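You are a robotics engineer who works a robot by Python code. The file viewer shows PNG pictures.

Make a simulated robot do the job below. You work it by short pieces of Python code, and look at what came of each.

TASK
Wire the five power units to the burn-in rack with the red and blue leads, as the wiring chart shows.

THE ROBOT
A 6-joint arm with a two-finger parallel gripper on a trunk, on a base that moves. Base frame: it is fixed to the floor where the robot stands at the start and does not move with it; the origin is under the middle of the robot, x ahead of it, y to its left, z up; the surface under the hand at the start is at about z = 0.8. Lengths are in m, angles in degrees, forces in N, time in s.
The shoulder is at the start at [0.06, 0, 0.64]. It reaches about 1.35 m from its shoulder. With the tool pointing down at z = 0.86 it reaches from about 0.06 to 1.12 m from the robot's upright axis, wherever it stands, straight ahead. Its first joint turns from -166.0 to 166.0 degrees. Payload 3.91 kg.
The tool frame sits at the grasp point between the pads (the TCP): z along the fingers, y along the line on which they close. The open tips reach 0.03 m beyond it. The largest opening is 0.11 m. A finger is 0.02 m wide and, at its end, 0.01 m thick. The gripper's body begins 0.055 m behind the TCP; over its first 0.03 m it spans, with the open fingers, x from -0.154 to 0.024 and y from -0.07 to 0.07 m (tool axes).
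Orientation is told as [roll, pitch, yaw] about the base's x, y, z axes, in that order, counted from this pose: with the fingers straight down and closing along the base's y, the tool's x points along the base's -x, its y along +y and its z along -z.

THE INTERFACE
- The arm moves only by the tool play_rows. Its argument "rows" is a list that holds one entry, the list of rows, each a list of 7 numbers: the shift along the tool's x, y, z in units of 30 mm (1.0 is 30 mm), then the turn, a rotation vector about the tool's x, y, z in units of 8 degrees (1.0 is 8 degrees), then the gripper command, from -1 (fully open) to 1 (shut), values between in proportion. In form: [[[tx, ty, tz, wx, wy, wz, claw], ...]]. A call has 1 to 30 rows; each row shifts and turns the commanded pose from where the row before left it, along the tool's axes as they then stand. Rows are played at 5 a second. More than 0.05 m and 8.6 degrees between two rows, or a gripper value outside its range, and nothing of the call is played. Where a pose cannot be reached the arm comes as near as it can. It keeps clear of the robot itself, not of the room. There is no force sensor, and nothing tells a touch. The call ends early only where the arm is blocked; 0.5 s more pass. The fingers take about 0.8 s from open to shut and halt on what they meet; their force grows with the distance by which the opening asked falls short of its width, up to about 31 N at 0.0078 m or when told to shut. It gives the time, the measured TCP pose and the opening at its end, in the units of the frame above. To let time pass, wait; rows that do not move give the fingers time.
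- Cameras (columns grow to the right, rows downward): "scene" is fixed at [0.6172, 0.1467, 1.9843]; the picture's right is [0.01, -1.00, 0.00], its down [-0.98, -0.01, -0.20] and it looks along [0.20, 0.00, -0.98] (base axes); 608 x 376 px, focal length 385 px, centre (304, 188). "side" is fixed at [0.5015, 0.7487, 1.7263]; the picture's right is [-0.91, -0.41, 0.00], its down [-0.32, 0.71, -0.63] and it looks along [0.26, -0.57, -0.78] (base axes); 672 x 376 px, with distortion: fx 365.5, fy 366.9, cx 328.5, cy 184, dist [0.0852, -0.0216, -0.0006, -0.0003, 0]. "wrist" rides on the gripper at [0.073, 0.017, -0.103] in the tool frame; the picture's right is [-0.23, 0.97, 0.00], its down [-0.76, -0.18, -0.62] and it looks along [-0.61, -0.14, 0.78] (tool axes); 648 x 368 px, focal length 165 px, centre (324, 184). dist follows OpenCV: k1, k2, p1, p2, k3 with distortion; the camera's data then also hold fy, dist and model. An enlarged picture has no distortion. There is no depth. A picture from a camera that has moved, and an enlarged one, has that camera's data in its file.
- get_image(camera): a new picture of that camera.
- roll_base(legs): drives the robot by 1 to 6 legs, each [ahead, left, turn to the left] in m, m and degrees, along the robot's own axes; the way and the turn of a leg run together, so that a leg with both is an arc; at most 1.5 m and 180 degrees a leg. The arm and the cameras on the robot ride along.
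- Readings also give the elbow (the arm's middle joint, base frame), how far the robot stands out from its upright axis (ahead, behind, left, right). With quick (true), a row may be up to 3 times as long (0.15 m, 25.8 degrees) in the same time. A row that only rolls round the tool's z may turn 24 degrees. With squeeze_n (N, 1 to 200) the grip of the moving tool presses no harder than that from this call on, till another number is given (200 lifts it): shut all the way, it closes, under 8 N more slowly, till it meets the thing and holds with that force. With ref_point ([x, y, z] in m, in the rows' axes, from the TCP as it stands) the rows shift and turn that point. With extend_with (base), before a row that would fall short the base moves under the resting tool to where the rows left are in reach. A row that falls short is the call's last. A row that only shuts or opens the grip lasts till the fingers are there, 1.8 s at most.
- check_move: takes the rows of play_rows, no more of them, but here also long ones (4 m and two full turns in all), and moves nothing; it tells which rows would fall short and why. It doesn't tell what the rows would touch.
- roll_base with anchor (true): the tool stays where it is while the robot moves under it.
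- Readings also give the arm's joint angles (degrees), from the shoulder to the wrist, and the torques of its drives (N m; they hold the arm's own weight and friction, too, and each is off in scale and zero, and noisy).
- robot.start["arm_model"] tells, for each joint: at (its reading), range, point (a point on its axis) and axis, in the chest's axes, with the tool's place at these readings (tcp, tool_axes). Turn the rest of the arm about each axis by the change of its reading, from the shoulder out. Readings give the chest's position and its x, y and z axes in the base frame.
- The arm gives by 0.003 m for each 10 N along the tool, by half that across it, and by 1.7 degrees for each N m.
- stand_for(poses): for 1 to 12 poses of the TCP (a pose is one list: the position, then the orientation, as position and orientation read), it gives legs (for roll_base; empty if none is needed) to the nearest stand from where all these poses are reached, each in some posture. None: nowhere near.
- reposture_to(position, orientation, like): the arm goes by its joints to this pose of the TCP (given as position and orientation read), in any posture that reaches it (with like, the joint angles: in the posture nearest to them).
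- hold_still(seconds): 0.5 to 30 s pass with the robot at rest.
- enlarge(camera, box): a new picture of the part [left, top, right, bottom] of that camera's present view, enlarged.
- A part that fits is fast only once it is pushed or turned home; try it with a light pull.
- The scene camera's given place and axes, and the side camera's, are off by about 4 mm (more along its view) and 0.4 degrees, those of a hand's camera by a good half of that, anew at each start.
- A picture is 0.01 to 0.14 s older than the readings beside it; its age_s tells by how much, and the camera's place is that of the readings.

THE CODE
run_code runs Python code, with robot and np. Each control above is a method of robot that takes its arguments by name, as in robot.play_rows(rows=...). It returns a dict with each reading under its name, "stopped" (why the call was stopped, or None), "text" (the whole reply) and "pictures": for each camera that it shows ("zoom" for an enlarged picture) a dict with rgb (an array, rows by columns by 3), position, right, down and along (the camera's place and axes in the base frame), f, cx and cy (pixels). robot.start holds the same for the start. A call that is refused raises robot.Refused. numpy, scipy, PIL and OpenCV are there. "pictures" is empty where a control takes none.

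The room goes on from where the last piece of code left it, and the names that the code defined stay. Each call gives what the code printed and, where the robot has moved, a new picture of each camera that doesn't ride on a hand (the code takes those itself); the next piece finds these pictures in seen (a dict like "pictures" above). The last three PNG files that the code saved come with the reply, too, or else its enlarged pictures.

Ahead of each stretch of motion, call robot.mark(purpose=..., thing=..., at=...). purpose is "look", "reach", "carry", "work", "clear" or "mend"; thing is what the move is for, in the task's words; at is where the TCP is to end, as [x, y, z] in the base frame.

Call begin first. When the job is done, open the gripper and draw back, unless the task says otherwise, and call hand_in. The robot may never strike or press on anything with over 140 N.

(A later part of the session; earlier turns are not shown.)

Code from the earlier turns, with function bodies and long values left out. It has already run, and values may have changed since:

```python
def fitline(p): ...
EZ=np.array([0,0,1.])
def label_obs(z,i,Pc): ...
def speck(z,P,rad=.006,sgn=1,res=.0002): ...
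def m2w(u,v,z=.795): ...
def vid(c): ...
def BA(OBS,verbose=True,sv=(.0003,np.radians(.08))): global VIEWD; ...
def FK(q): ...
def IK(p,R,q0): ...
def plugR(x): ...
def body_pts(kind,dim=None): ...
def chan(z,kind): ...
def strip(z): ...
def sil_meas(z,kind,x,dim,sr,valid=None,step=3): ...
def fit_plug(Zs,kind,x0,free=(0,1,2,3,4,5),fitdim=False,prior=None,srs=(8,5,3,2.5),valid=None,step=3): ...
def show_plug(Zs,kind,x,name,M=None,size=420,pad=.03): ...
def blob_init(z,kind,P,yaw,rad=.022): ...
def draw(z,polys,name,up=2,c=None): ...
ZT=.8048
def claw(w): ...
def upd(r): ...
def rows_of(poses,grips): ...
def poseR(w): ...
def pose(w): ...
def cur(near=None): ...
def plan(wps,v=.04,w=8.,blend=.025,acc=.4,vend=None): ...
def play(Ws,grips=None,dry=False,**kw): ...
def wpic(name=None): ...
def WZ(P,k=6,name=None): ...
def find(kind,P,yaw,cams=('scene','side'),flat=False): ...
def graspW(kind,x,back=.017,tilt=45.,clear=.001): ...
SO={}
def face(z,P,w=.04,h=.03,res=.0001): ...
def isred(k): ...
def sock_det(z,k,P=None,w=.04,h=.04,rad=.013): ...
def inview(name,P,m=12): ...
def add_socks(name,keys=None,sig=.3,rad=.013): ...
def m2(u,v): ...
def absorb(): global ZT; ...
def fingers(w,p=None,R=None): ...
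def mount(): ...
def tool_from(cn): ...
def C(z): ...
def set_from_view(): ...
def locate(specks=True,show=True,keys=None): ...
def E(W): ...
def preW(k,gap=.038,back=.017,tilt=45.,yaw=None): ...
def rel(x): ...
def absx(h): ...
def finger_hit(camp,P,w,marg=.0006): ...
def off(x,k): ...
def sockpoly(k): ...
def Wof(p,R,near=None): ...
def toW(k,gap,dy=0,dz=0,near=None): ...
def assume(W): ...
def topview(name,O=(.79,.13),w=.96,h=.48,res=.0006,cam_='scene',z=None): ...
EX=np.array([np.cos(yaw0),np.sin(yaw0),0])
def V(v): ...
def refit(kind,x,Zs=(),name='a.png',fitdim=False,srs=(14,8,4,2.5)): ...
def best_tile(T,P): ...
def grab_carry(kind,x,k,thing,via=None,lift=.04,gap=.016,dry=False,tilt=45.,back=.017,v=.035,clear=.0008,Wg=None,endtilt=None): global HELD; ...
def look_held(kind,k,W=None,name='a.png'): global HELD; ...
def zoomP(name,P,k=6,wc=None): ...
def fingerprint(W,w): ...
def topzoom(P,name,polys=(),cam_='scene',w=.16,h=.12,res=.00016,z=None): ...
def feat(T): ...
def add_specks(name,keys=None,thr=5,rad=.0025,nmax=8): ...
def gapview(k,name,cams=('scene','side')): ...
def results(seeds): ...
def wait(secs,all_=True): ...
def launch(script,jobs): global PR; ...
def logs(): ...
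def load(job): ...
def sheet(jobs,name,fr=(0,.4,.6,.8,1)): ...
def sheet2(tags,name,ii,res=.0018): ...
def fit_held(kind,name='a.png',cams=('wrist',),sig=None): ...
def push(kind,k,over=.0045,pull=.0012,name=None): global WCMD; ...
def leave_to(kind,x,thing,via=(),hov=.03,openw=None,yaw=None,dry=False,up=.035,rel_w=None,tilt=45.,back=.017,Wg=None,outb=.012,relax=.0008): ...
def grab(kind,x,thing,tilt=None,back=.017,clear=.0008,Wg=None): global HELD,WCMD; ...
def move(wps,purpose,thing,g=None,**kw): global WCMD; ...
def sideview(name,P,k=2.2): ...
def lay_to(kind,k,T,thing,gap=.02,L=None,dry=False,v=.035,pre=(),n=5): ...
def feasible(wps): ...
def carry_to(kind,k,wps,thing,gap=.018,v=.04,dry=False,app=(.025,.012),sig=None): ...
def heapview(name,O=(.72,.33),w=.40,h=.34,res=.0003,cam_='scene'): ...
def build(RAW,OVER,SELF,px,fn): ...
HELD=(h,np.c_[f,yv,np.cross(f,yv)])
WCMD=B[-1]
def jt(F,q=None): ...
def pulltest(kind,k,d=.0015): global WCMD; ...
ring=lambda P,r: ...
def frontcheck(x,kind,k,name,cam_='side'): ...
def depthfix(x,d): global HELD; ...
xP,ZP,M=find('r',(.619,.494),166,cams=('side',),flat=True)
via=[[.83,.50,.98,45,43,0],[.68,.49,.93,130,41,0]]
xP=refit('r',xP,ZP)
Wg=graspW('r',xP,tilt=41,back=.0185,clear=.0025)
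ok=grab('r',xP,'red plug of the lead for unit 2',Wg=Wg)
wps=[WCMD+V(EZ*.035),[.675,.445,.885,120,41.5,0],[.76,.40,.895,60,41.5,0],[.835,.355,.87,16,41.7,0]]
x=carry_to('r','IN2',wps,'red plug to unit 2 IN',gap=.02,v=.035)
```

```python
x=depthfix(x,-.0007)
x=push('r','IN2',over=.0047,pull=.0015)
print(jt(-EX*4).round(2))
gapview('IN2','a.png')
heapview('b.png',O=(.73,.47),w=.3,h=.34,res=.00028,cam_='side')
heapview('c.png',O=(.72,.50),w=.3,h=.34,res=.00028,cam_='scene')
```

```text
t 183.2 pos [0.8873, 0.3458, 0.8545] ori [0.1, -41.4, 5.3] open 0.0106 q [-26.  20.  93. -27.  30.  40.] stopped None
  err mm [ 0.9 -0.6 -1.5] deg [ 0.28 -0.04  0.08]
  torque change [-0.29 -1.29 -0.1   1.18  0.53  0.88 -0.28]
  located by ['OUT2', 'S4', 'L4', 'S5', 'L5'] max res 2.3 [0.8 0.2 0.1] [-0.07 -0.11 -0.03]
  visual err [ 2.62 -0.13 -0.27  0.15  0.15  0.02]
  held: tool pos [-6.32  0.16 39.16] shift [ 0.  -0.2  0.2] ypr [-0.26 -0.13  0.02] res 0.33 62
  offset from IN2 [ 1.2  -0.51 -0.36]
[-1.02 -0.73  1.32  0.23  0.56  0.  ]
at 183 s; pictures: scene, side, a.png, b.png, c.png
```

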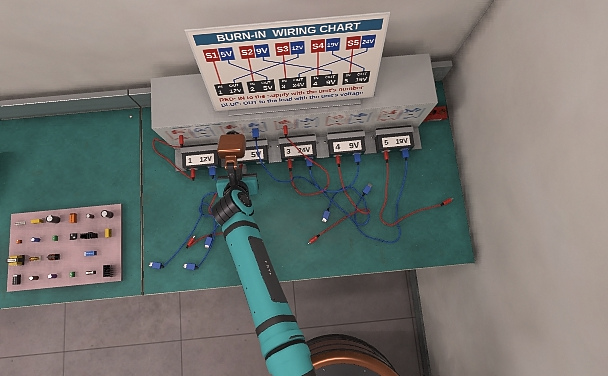

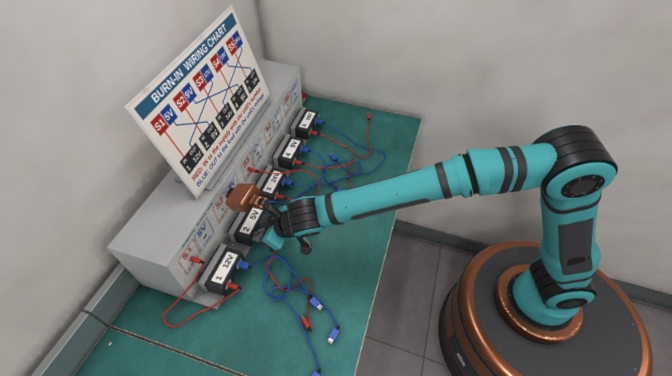

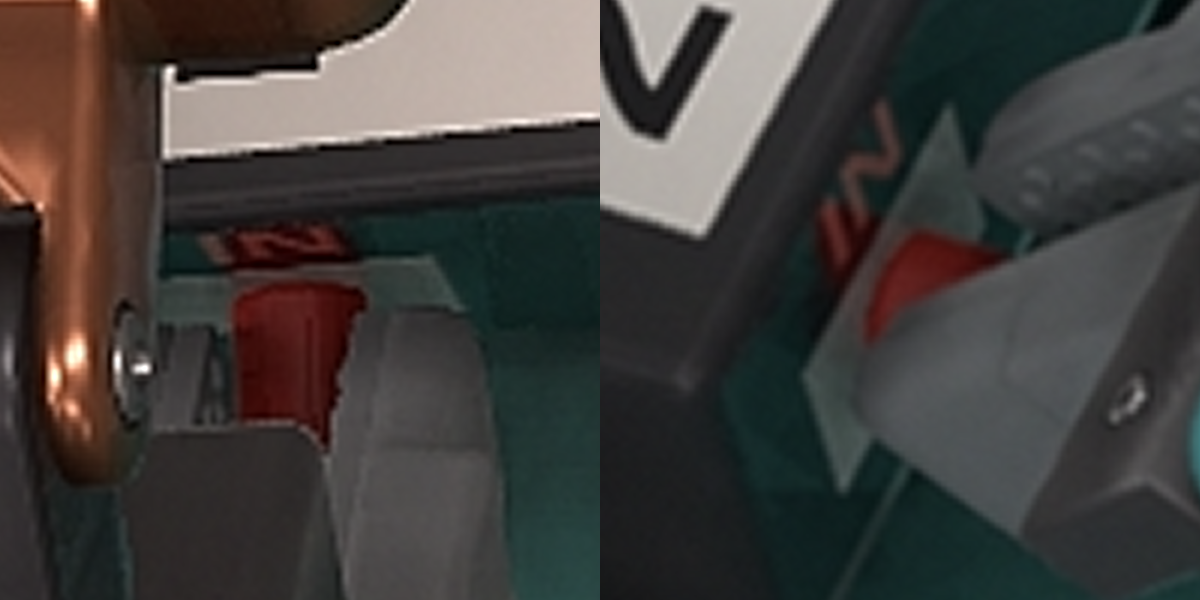

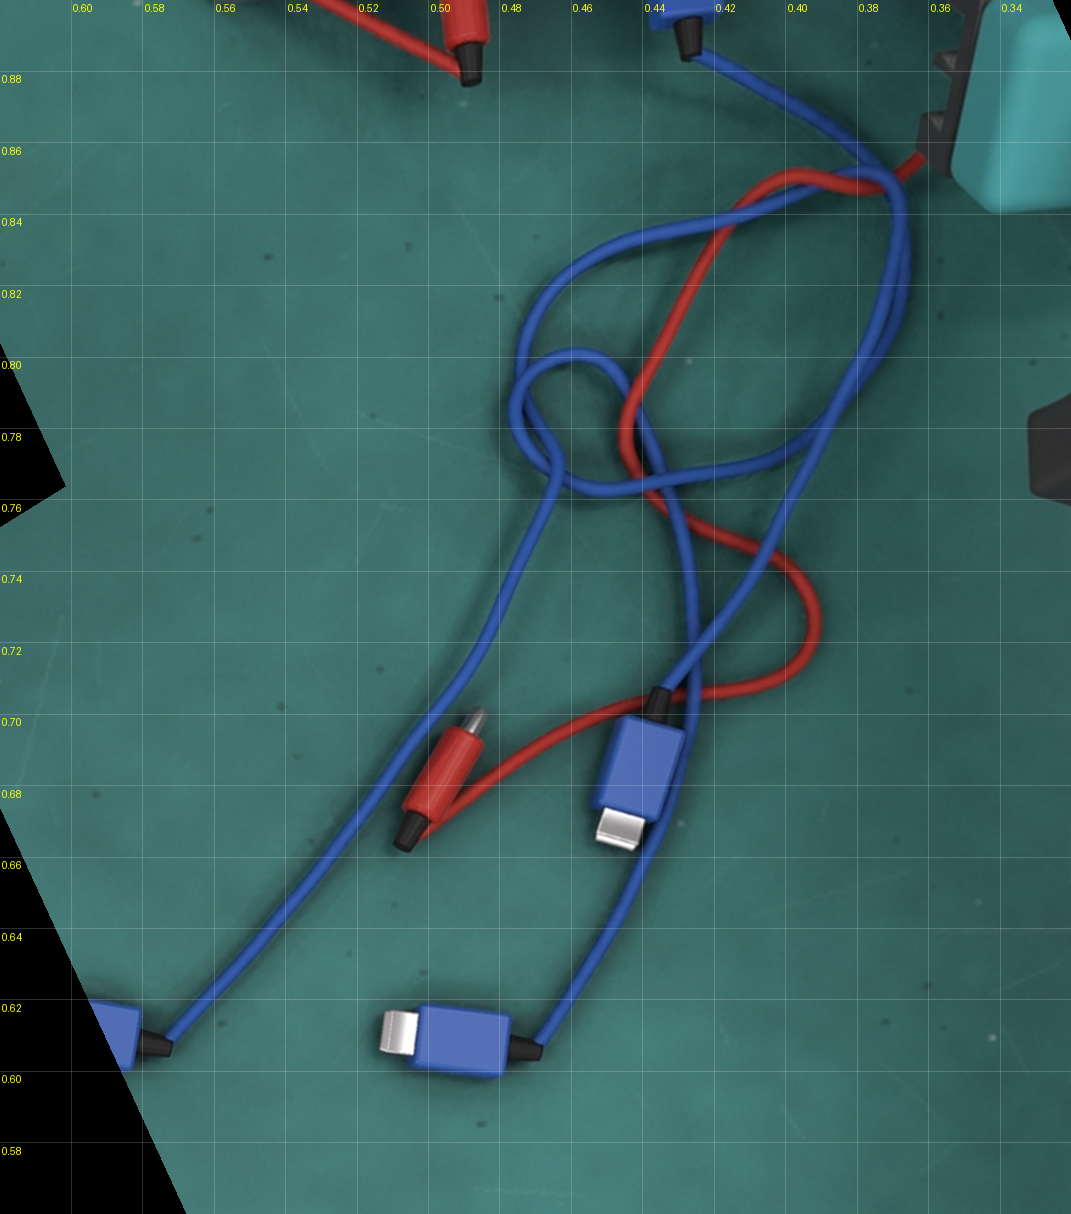

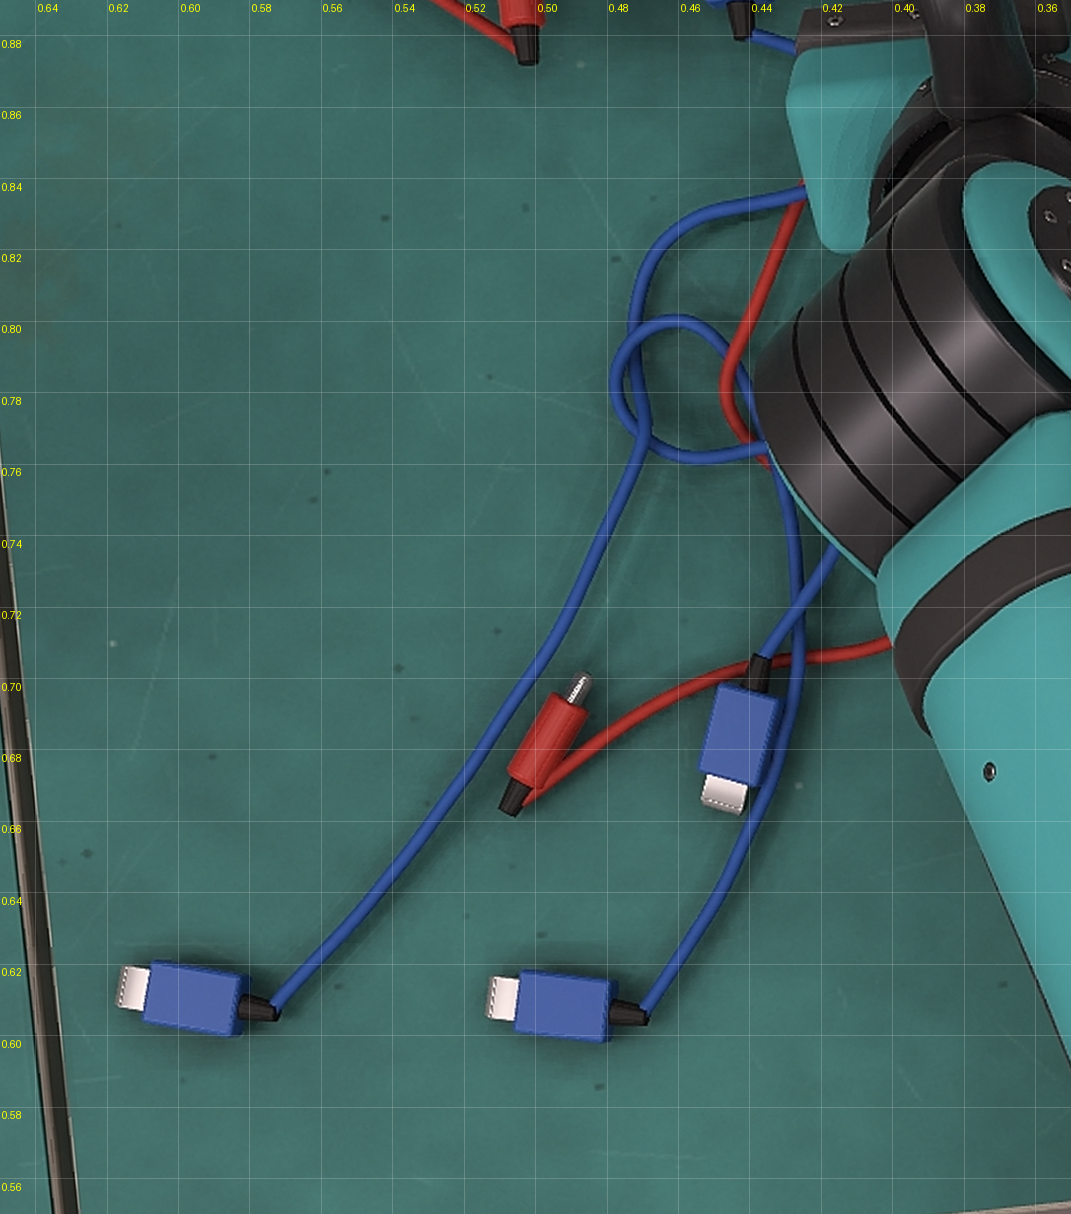

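```python
xP,ZP,M=find('b',(.685,.441),163)
show_plug(ZP,'b',xP,'a.png',M,size=500,pad=.03)
Wg=graspW('b',xP,tilt=43-np.degrees(xP[4]),back=.018,clear=.0036); print(Wg)
topzoom((.69,.44),'b.png',polys=fingerprint(Wg,.025),cam_='side',w=.1,h=.08,res=.0001)
via=[[.81,.37,.91,50,42,0],[.73,.42,.90,125,41,0]]
leave_to('b',xP,'',Wg=Wg.copy(),via=via,dry=True,hov=.04)
```

```text
b [0.6721 0.4459 0.808 ] [164.4   4.3 -18.2] res 0.34 119
[  0.6895   0.4411   0.8093 164.3972  38.7137   0.    ]
23 rows; qmin [ -28.   12.   76.  -27.   29. -137.] qmax [-19.  29.  96.  44. 103.  39.] max step [ 1.  2.  2. 12.  5. 17.]
every row is in reach
at 183 s; pictures: scene, side, a.png, b.png
```

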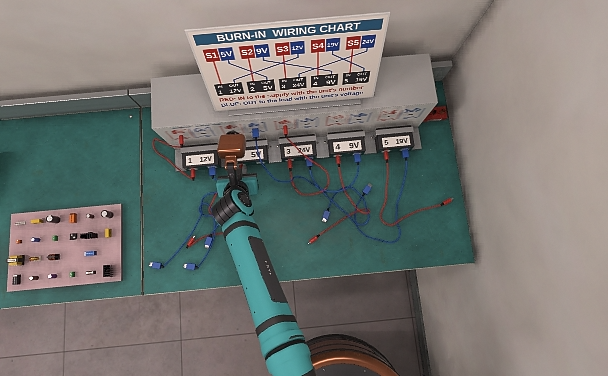

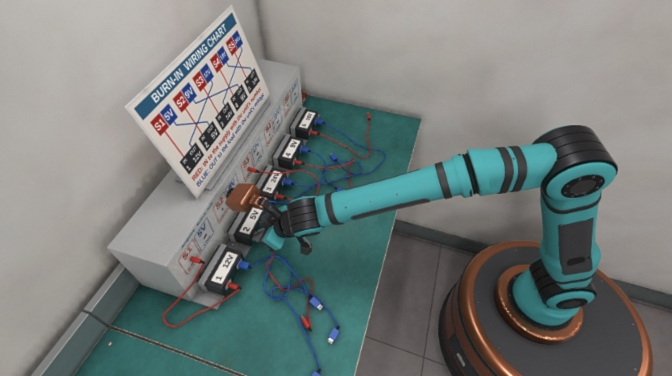

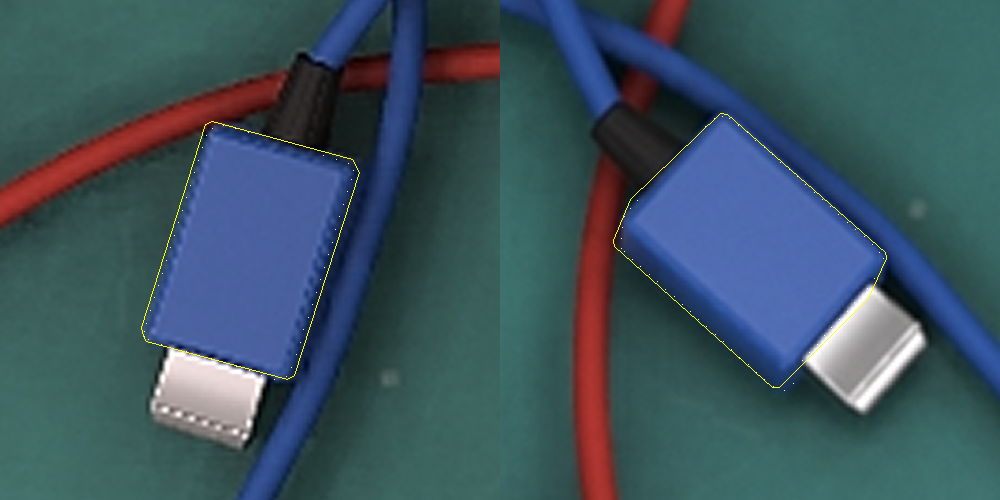

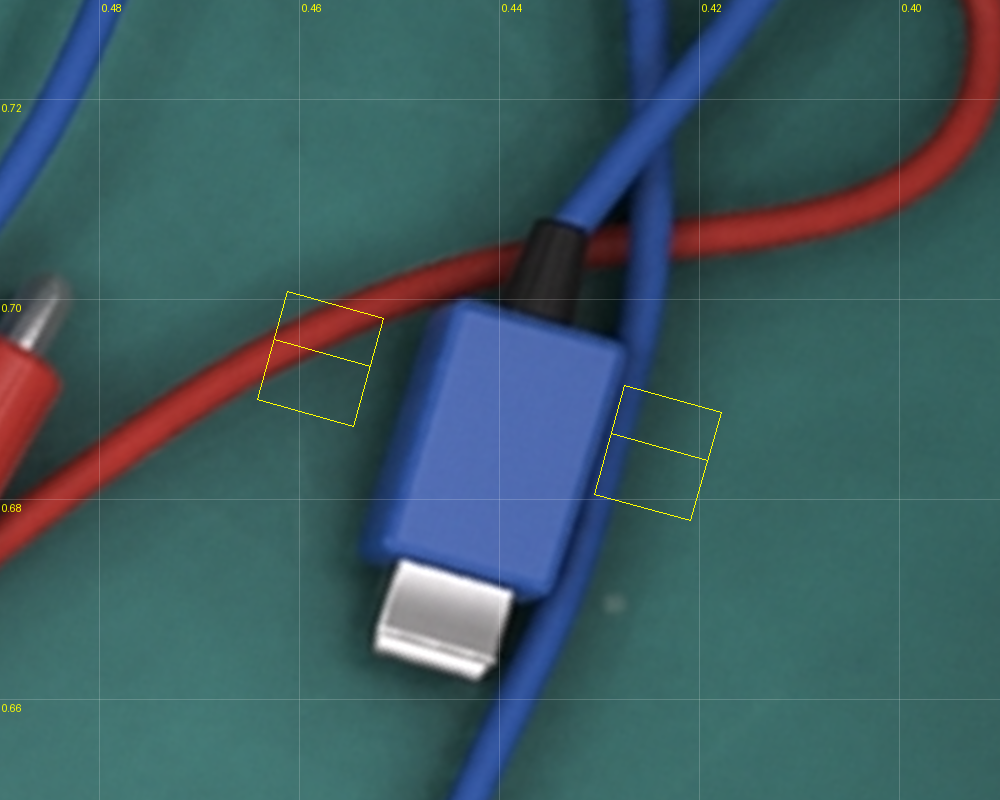

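```python
x0=xP.copy(); x0[2]=ZT+.0048; x0[4]=np.radians(3); x0[5]=0
xP,d,e,n,M=fit_plug(ZP,'b',x0,prior=(x0,np.array([.002,.002,.0002,.1,.02,.005])),srs=(5,3,2.5)); print(xP[:3],np.degrees(xP[3:]),e,n)
Wg=graspW('b',xP,tilt=43-np.degrees(xP[4]),back=.018,clear=.0036); print(Wg)
leave_to('b',xP,'blue plug of the lead for unit 2',Wg=Wg.copy(),via=via,hov=.04,relax=.0018,openw=.0235)
xQ=refit('b',xP,ZP)
gapview('IN2','b.png')
```

```text
[0.6722 0.4454 0.8057] [164.0858   6.0593   0.0487] 0.2705705379741882 104
[  0.6895   0.4405   0.8093 164.0858  36.9407   0.    ]
t 183.9 pos [0.888, 0.3458, 0.8551] ori [0.1, -41.5, 4.8] open 0.0235 q [-26.  20.  93. -28.  30.  41.] stopped None
  err mm [-0.2 -0.9 -0.9] deg [-0.22  0.06  0.07]
t 189.1 pos [0.6978, 0.4353, 0.875] ori [0.0, -37.1, 164.5] open 0.0235 q [ -28.   27.   78.   25.  102. -137.] stopped None
  err mm [-2.1 -2.3  0.5] deg [ 0.41  0.16 -0.  ]
  located by ['t_z12'] max res 0.1 [0.1 0.4 0.2] [-0.08 -0.02  0.08]
  visual err [-1.16 -0.49  1.12  0.04  0.28 -0.05]
  plug [0.6725 0.4467 0.8055] [163.7   3.9  -0.6] moved [ 0.3  1.3 -0.2] res 0.78 236
at 189 s; pictures: scene, side, a.png, b.png
```

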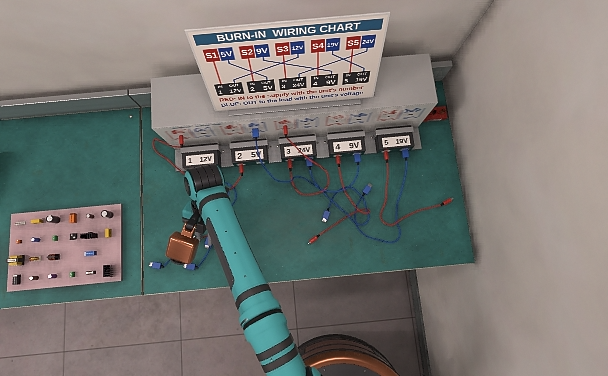

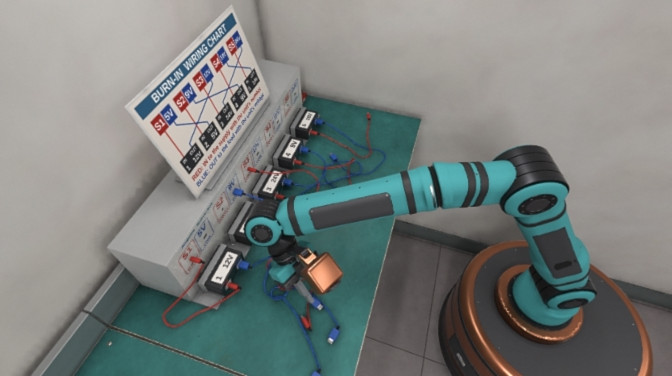

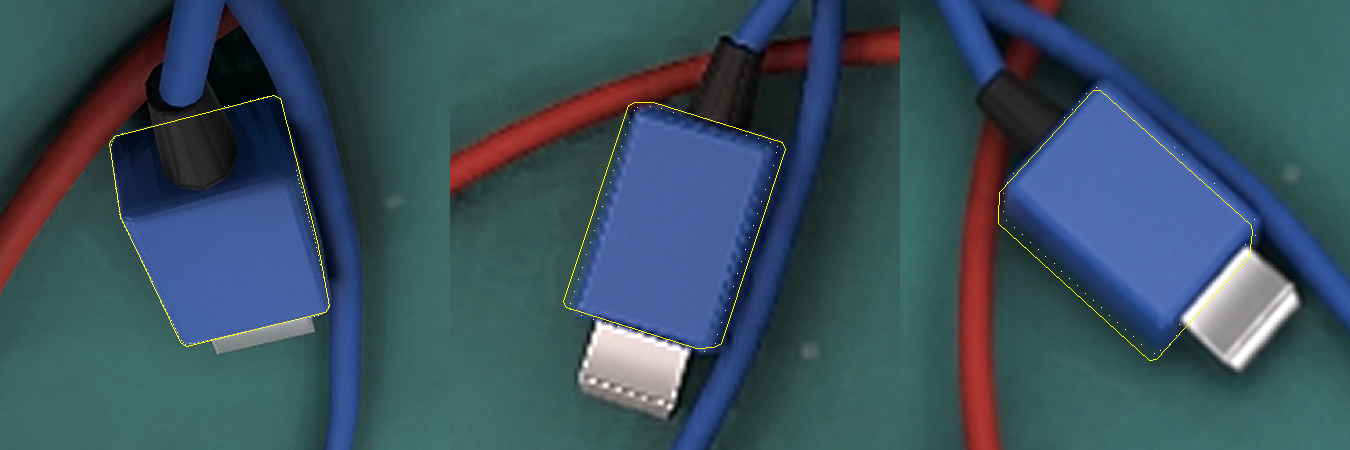

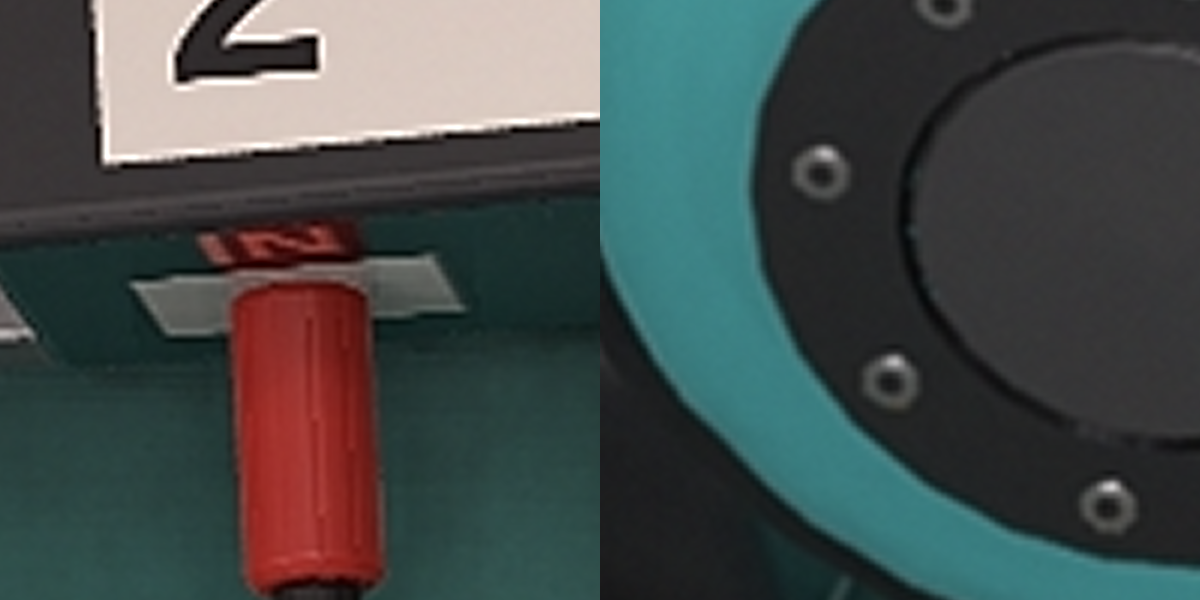

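```python
Wg=graspW('b',xQ,tilt=39,back=.018,clear=.0036); Wg[:3]+=np.array([.27,.96,0])*.0007
ok=grab('b',xQ,'blue plug of the lead for unit 2',Wg=Wg)
print(ok,HELD)
wpic(); WZ(xQ[:3]-plugR(xQ)[:,0]*.015,k=4,name='a.png')
```

```text
t 190.7 pos [0.7009, 0.4394, 0.8332] ori [0.2, -38.5, 163.5] open 0.0169 q [ -28.   29.   80.   26.   99. -138.] stopped None
  err mm [-0.   0.2 -1. ] deg [-0.03 -0.5   0.16]
True (array([-0.005 ,  0.0003,  0.0409]), array([[-0.7324,  0.    , -0.6809],
       [ 0.    ,  1.    ,  0.    ],
       [ 0.6809,  0.    , -0.7324]]))
at 191 s; pictures: scene, side, a.png
```

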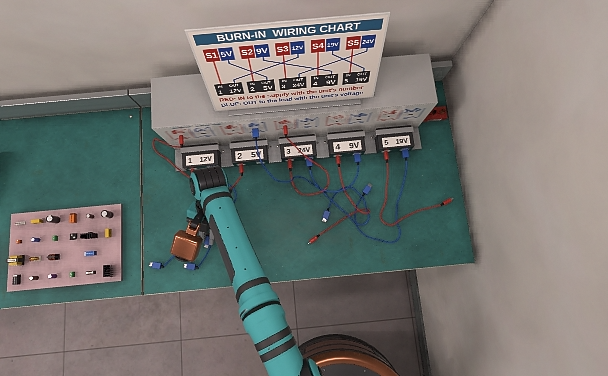

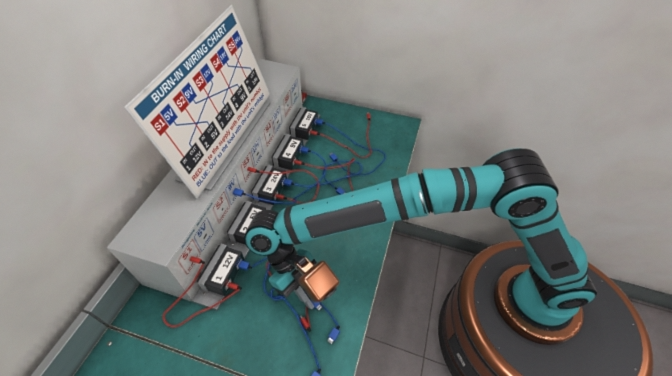

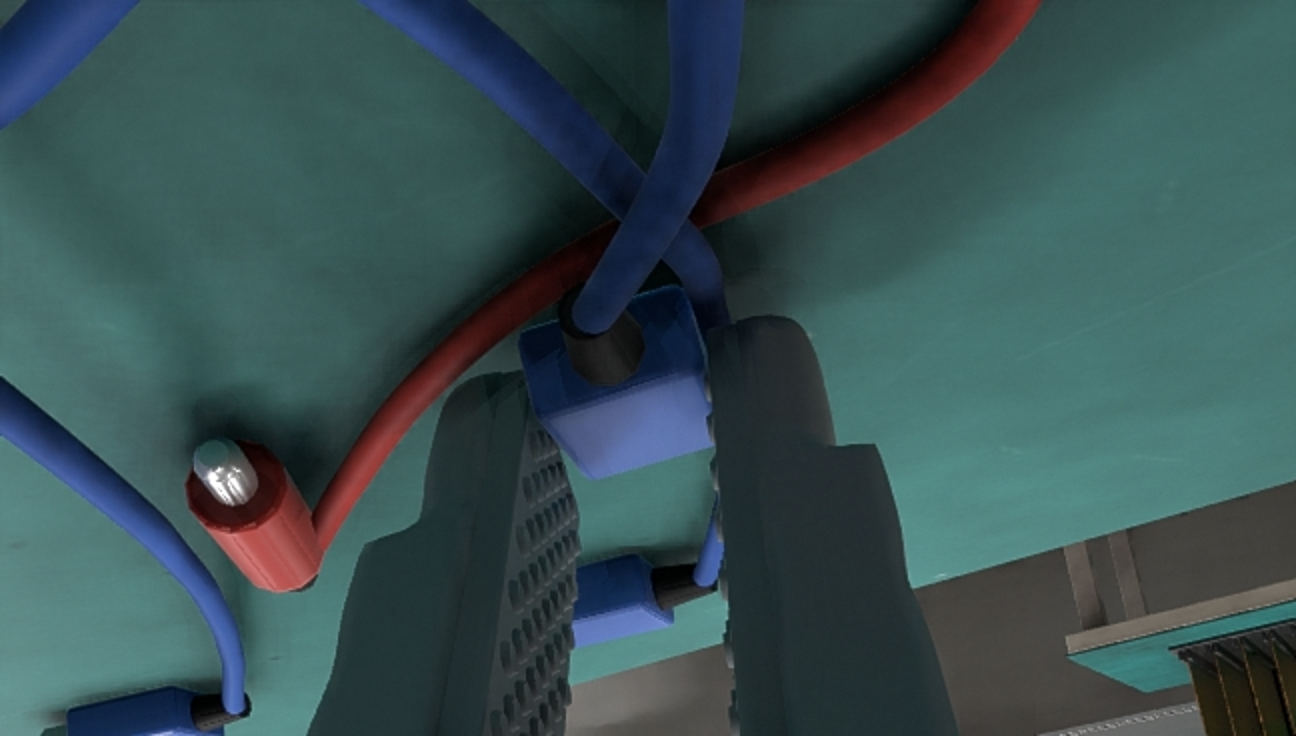

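```python
wps=[WCMD+V(EZ*.035),[.735,.385,.89,118,41,0],[.785,.315,.90,60,42,0],[.835,.288,.865,15,43,0]]
x=carry_to('b','OUT2',wps,'blue plug to unit 2 OUT',gap=.02,v=.04)
x=fit_held('b','a.png',sig=[.0006,.0006,.001,.03,.04,.08]); print(off(x,'OUT2'))
sideview('b.png',[.80,.40,.82],k=3)
z=WZ(SO['OUT2'],6); draw(z,[sockpoly('OUT2')],'c.png')
```

```text
t 195.8 pos [0.8733, 0.2838, 0.8559] ori [0.1, -43.1, 5.8] open 0.0169 q [-22.  16.  99. -26.  25.  35.] stopped None
  err mm [-0.  -0.4 -1.6] deg [-0.18  0.18  0.07]
  located by ['S5', 'L5'] max res 0.0 [ 0.   0.1 -0. ] [-0.04 -0.   -0.06]
  visual err [ 0.03 -0.59 -0.39 -0.17  0.22  0.11]
  held: tool pos [-4.8   0.23 38.51] shift [ 0.2 -0.1 -2.3] ypr [ 1.13 -0.45 -4.2 ] res 0.17 106
  offset from OUT2 [-21.78  -0.71   1.26]
  held: tool pos [-4.8   0.23 38.5 ] shift [ 0. -0. -0.] ypr [ 1.1  -0.44 -4.15] res 0.14 106
[-21.79  -0.71   1.27]
at 196 s; pictures: scene, side, a.png, b.png, c.png
```

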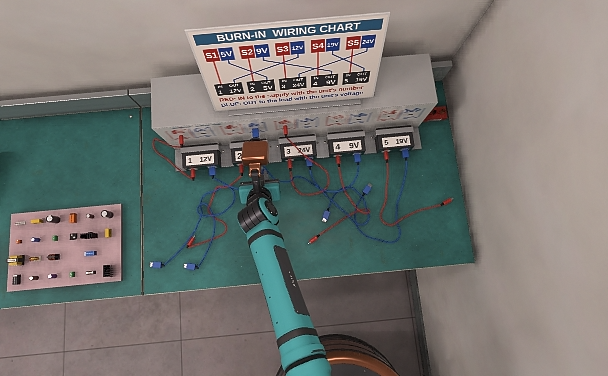

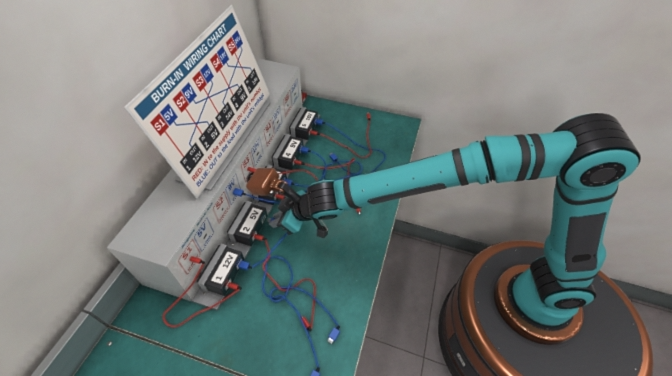

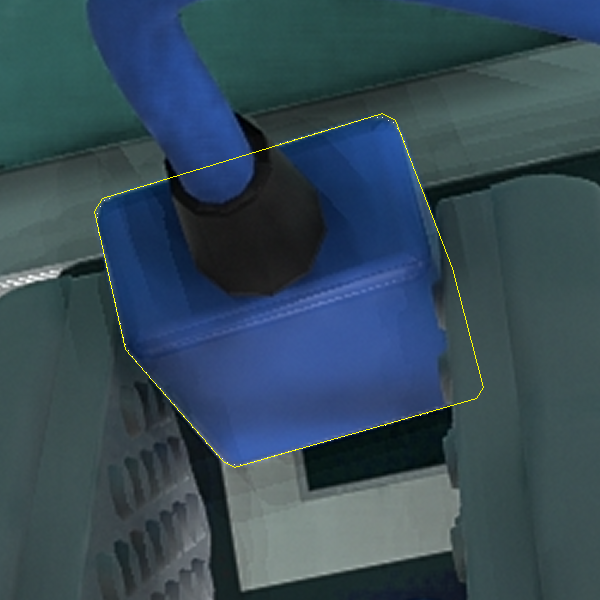

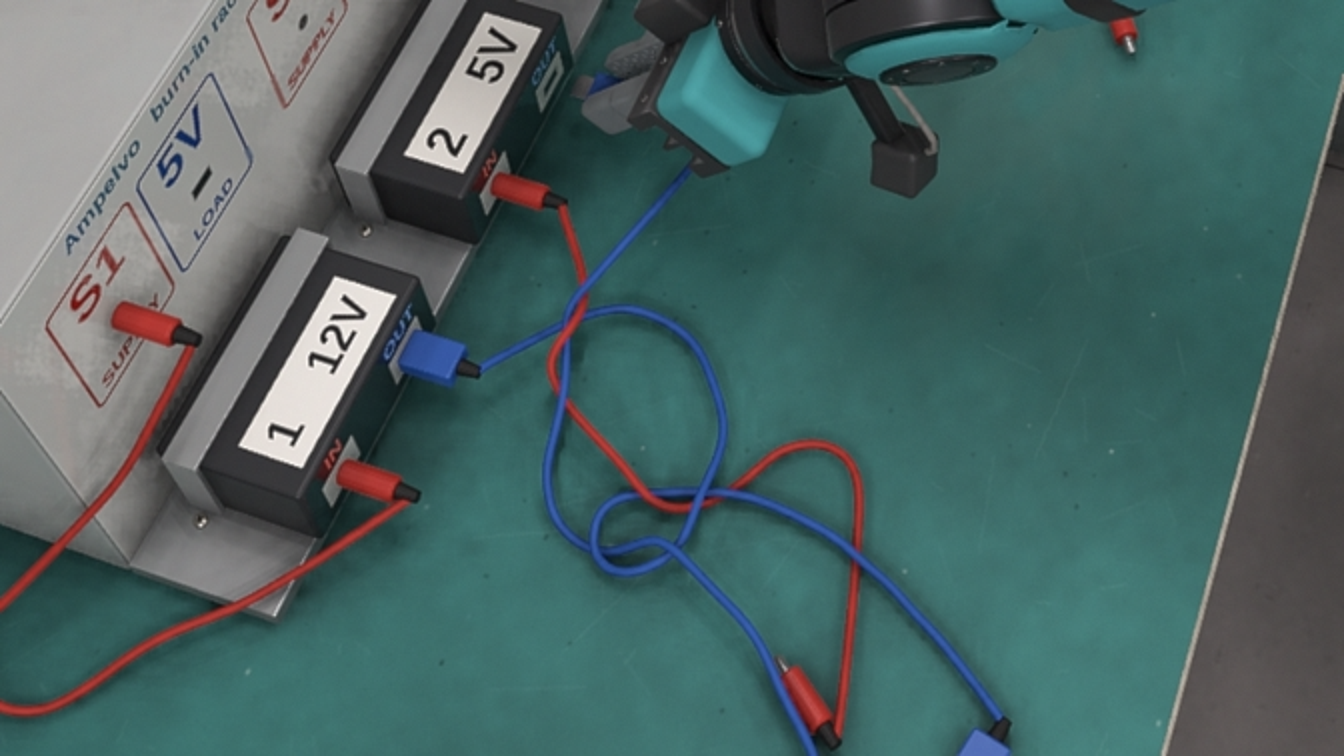

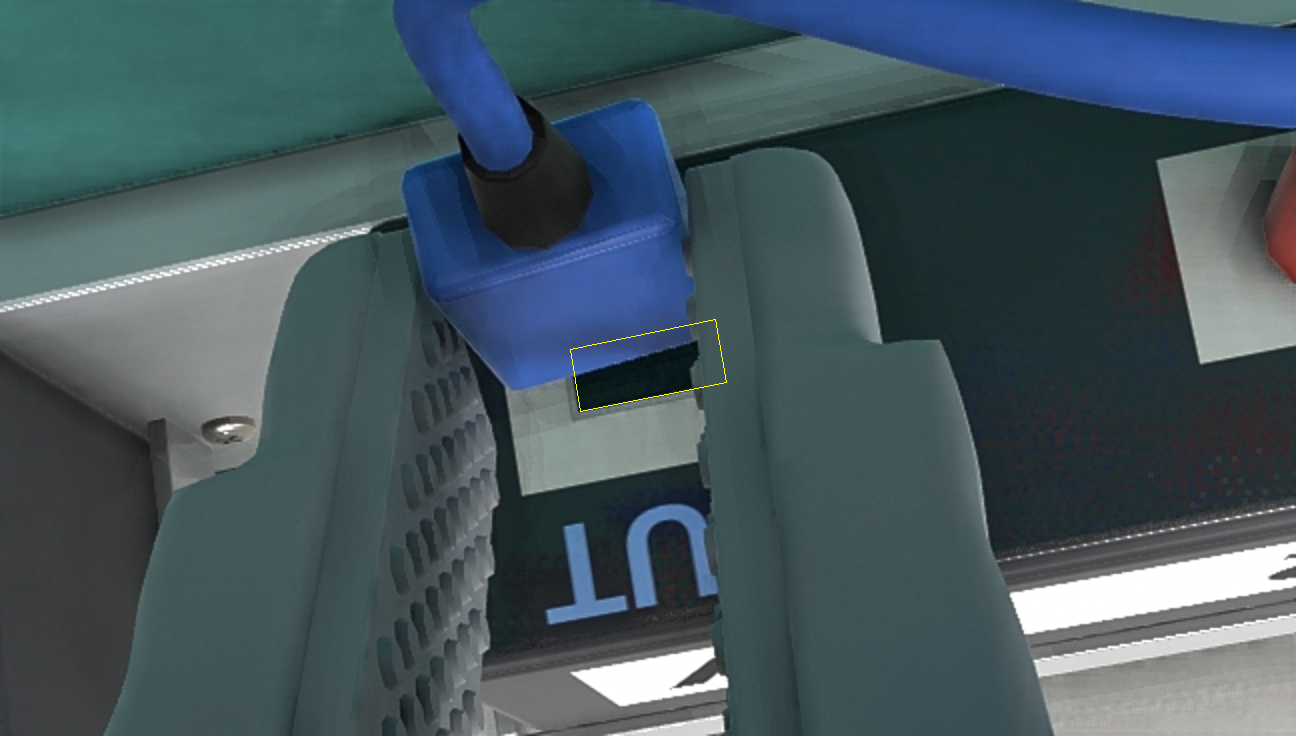

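```python
HELD=rel(x)
x=push('b','OUT2',over=.0045,pull=.0015)
print(jt(-EX*4).round(2))
gapview('OUT2','a.png')
heapview('b.png',O=(.74,.46),w=.36,h=.36,res=.0003,cam_='scene')
xP,ZP,M=find('b',(.610,.595),80,cams=('scene',),flat=True)
```

```text
t 198.2 pos [0.8956, 0.2854, 0.8554] ori [5.3, -42.4, 1.4] open 0.0168 q [-21.  18.  96. -19.  25.  31.] stopped None
  err mm [ 1.8  0.  -0.6] deg [ 0.2  -0.08 -0.34]
  torque change [-0.06 -4.16 -0.19 -0.27  0.15 -0.12  0.03]
  located by ['S5', 'L5'] max res 0.2 [-0.   0.3 -0. ] [-0.04  0.12 -0.03]
  visual err [ 0.94  0.84 -0.36  0.18  0.01 -0.44]
  held: tool pos [-4.56  0.16 38.28] shift [ 0.2 -0.1 -0.2] ypr [-0.16  0.17 -0.08] res 0.09 109
  offset from OUT2 [-0.81  0.73 -0.36]
[-0.79 -0.75  1.38  0.15  0.61  0.  ]
b [0.6126 0.6063 0.8057] [86.9 -0.  -0. ] res 0.11 56
at 198 s; pictures: scene, side, a.png, b.png
```

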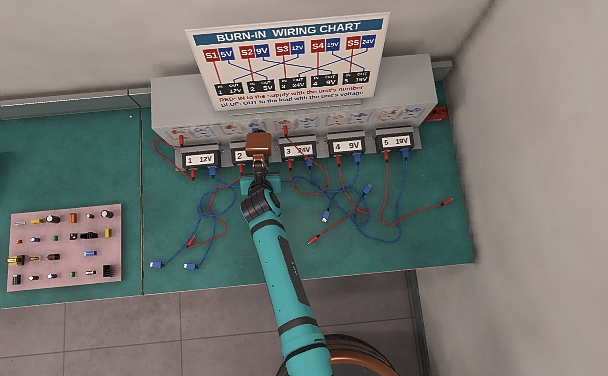

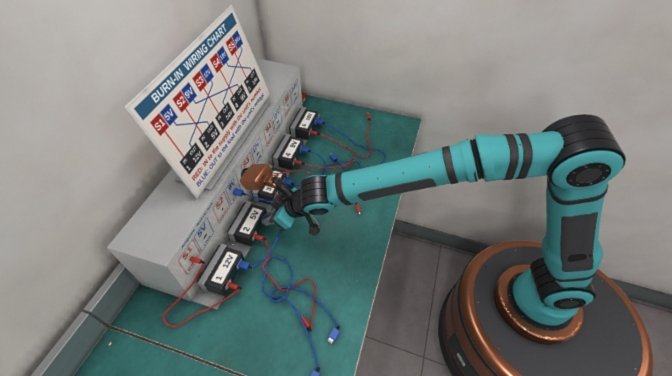

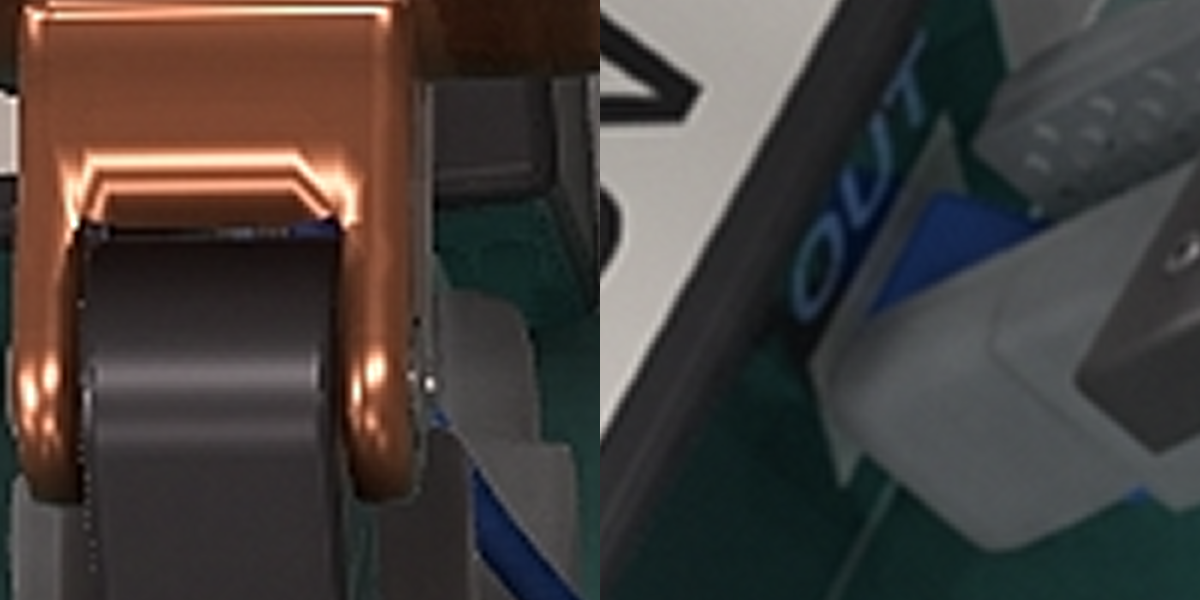

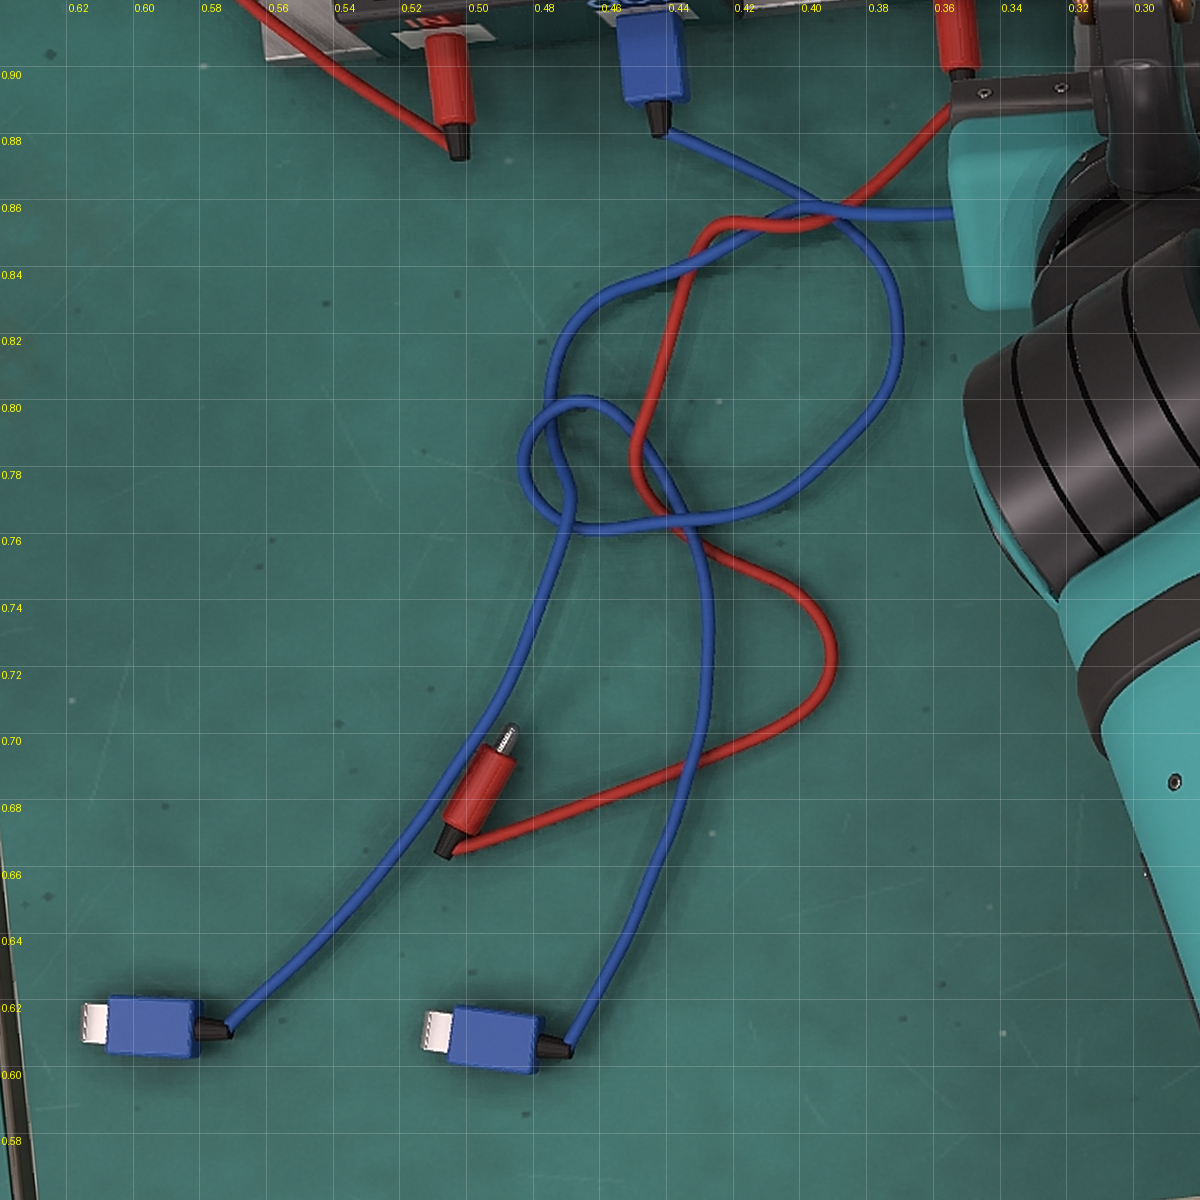

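```python
x=pulltest('b','OUT2')
gapview('OUT2','a.png',cams=('side',))
```

```text
t 198.7 pos [0.8955, 0.2854, 0.8552] ori [5.3, -42.7, 1.5] open 0.0168 q [-21.  17.  97. -19.  24.  32.] stopped None
  err mm [ 3.3  0.2 -0.8] deg [ 0.32  0.22 -0.36]
  torque change [-1.65 -2.55  2.51  0.24  1.16 -0.04] 4N would give [-0.78 -0.75  1.39  0.15  0.61  0.  ]
  located by ['S5', 'L5'] max res 0.2 [-0.4 -0.3 -0.1] [ 0.08 -0.05  0.11]
  visual err [ 3.37  0.63  0.85  0.07  0.16 -0.32]
  held: tool pos [-4.49  0.17 38.17] shift [ 0.1  0.  -0.1] ypr [-0.35  0.07  0.08] res 0.11 109
  offset from OUT2 [-0.02  0.23  0.93]
at 199 s; pictures: scene, side, a.png
```

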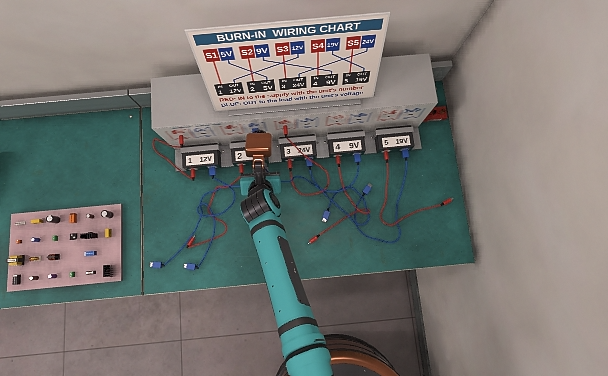

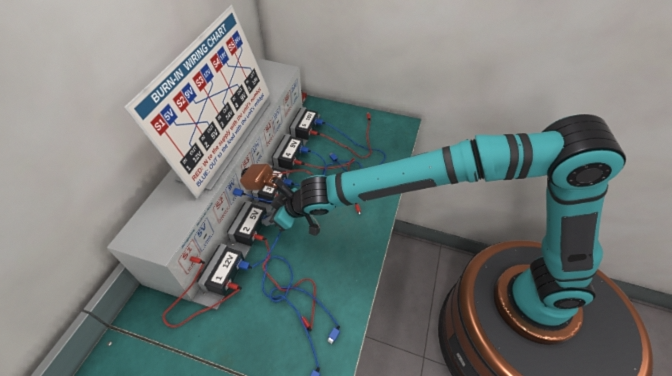

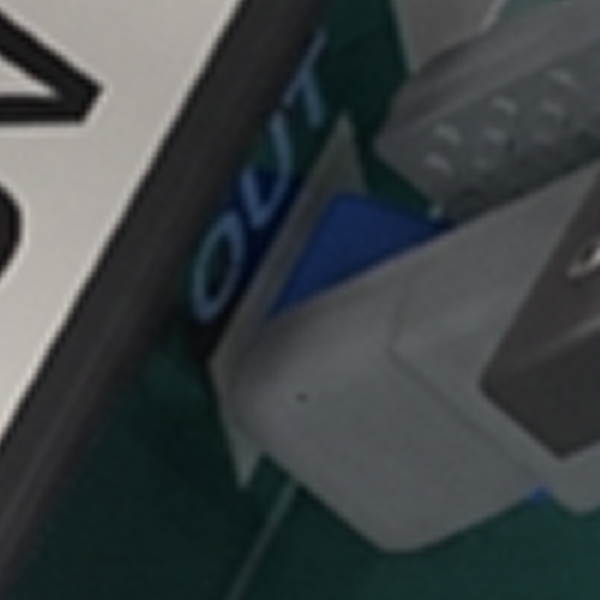

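```python
via=[[.78,.37,.90,30,44,0],[.65,.53,.885,75,45,0]]
leave_to('b',xP,"free end of unit 2's blue lead",via=via,relax=.003,back=.018)
xP=refit('b',xP,ZP)
gapview('OUT2','b.png')
```

```text
t 199.5 pos [0.8953, 0.2865, 0.8566] ori [5.2, -42.7, 1.5] open 0.0301 q [-21.  18.  96. -19.  25.  32.] stopped None
  err mm [0.1 1.  0.6] deg [ 0.25  0.22 -0.43]
t 202.7 pos [0.6092, 0.5743, 0.8586] ori [-0.5, -44.5, 87.3] open 0.0301 q [-39.  13. 103.  50.  43. -81.] stopped None
  err mm [-1.5 -0.1 -1.7] deg [ 0.07 -0.5  -0.36]
  located by ['t_z32'] max res 0.1 [ 0.4 -0.3  0.4] [0.03 0.13 0.07]
  visual err [-1.68  0.86 -0.13  0.11 -0.5  -0.35]
  plug [0.613  0.6061 0.8059] [87.2 -0.2  0.1] moved [ 0.4 -0.1  0.2] res 0.16 206
at 203 s; pictures: scene, side, a.png, b.png
```

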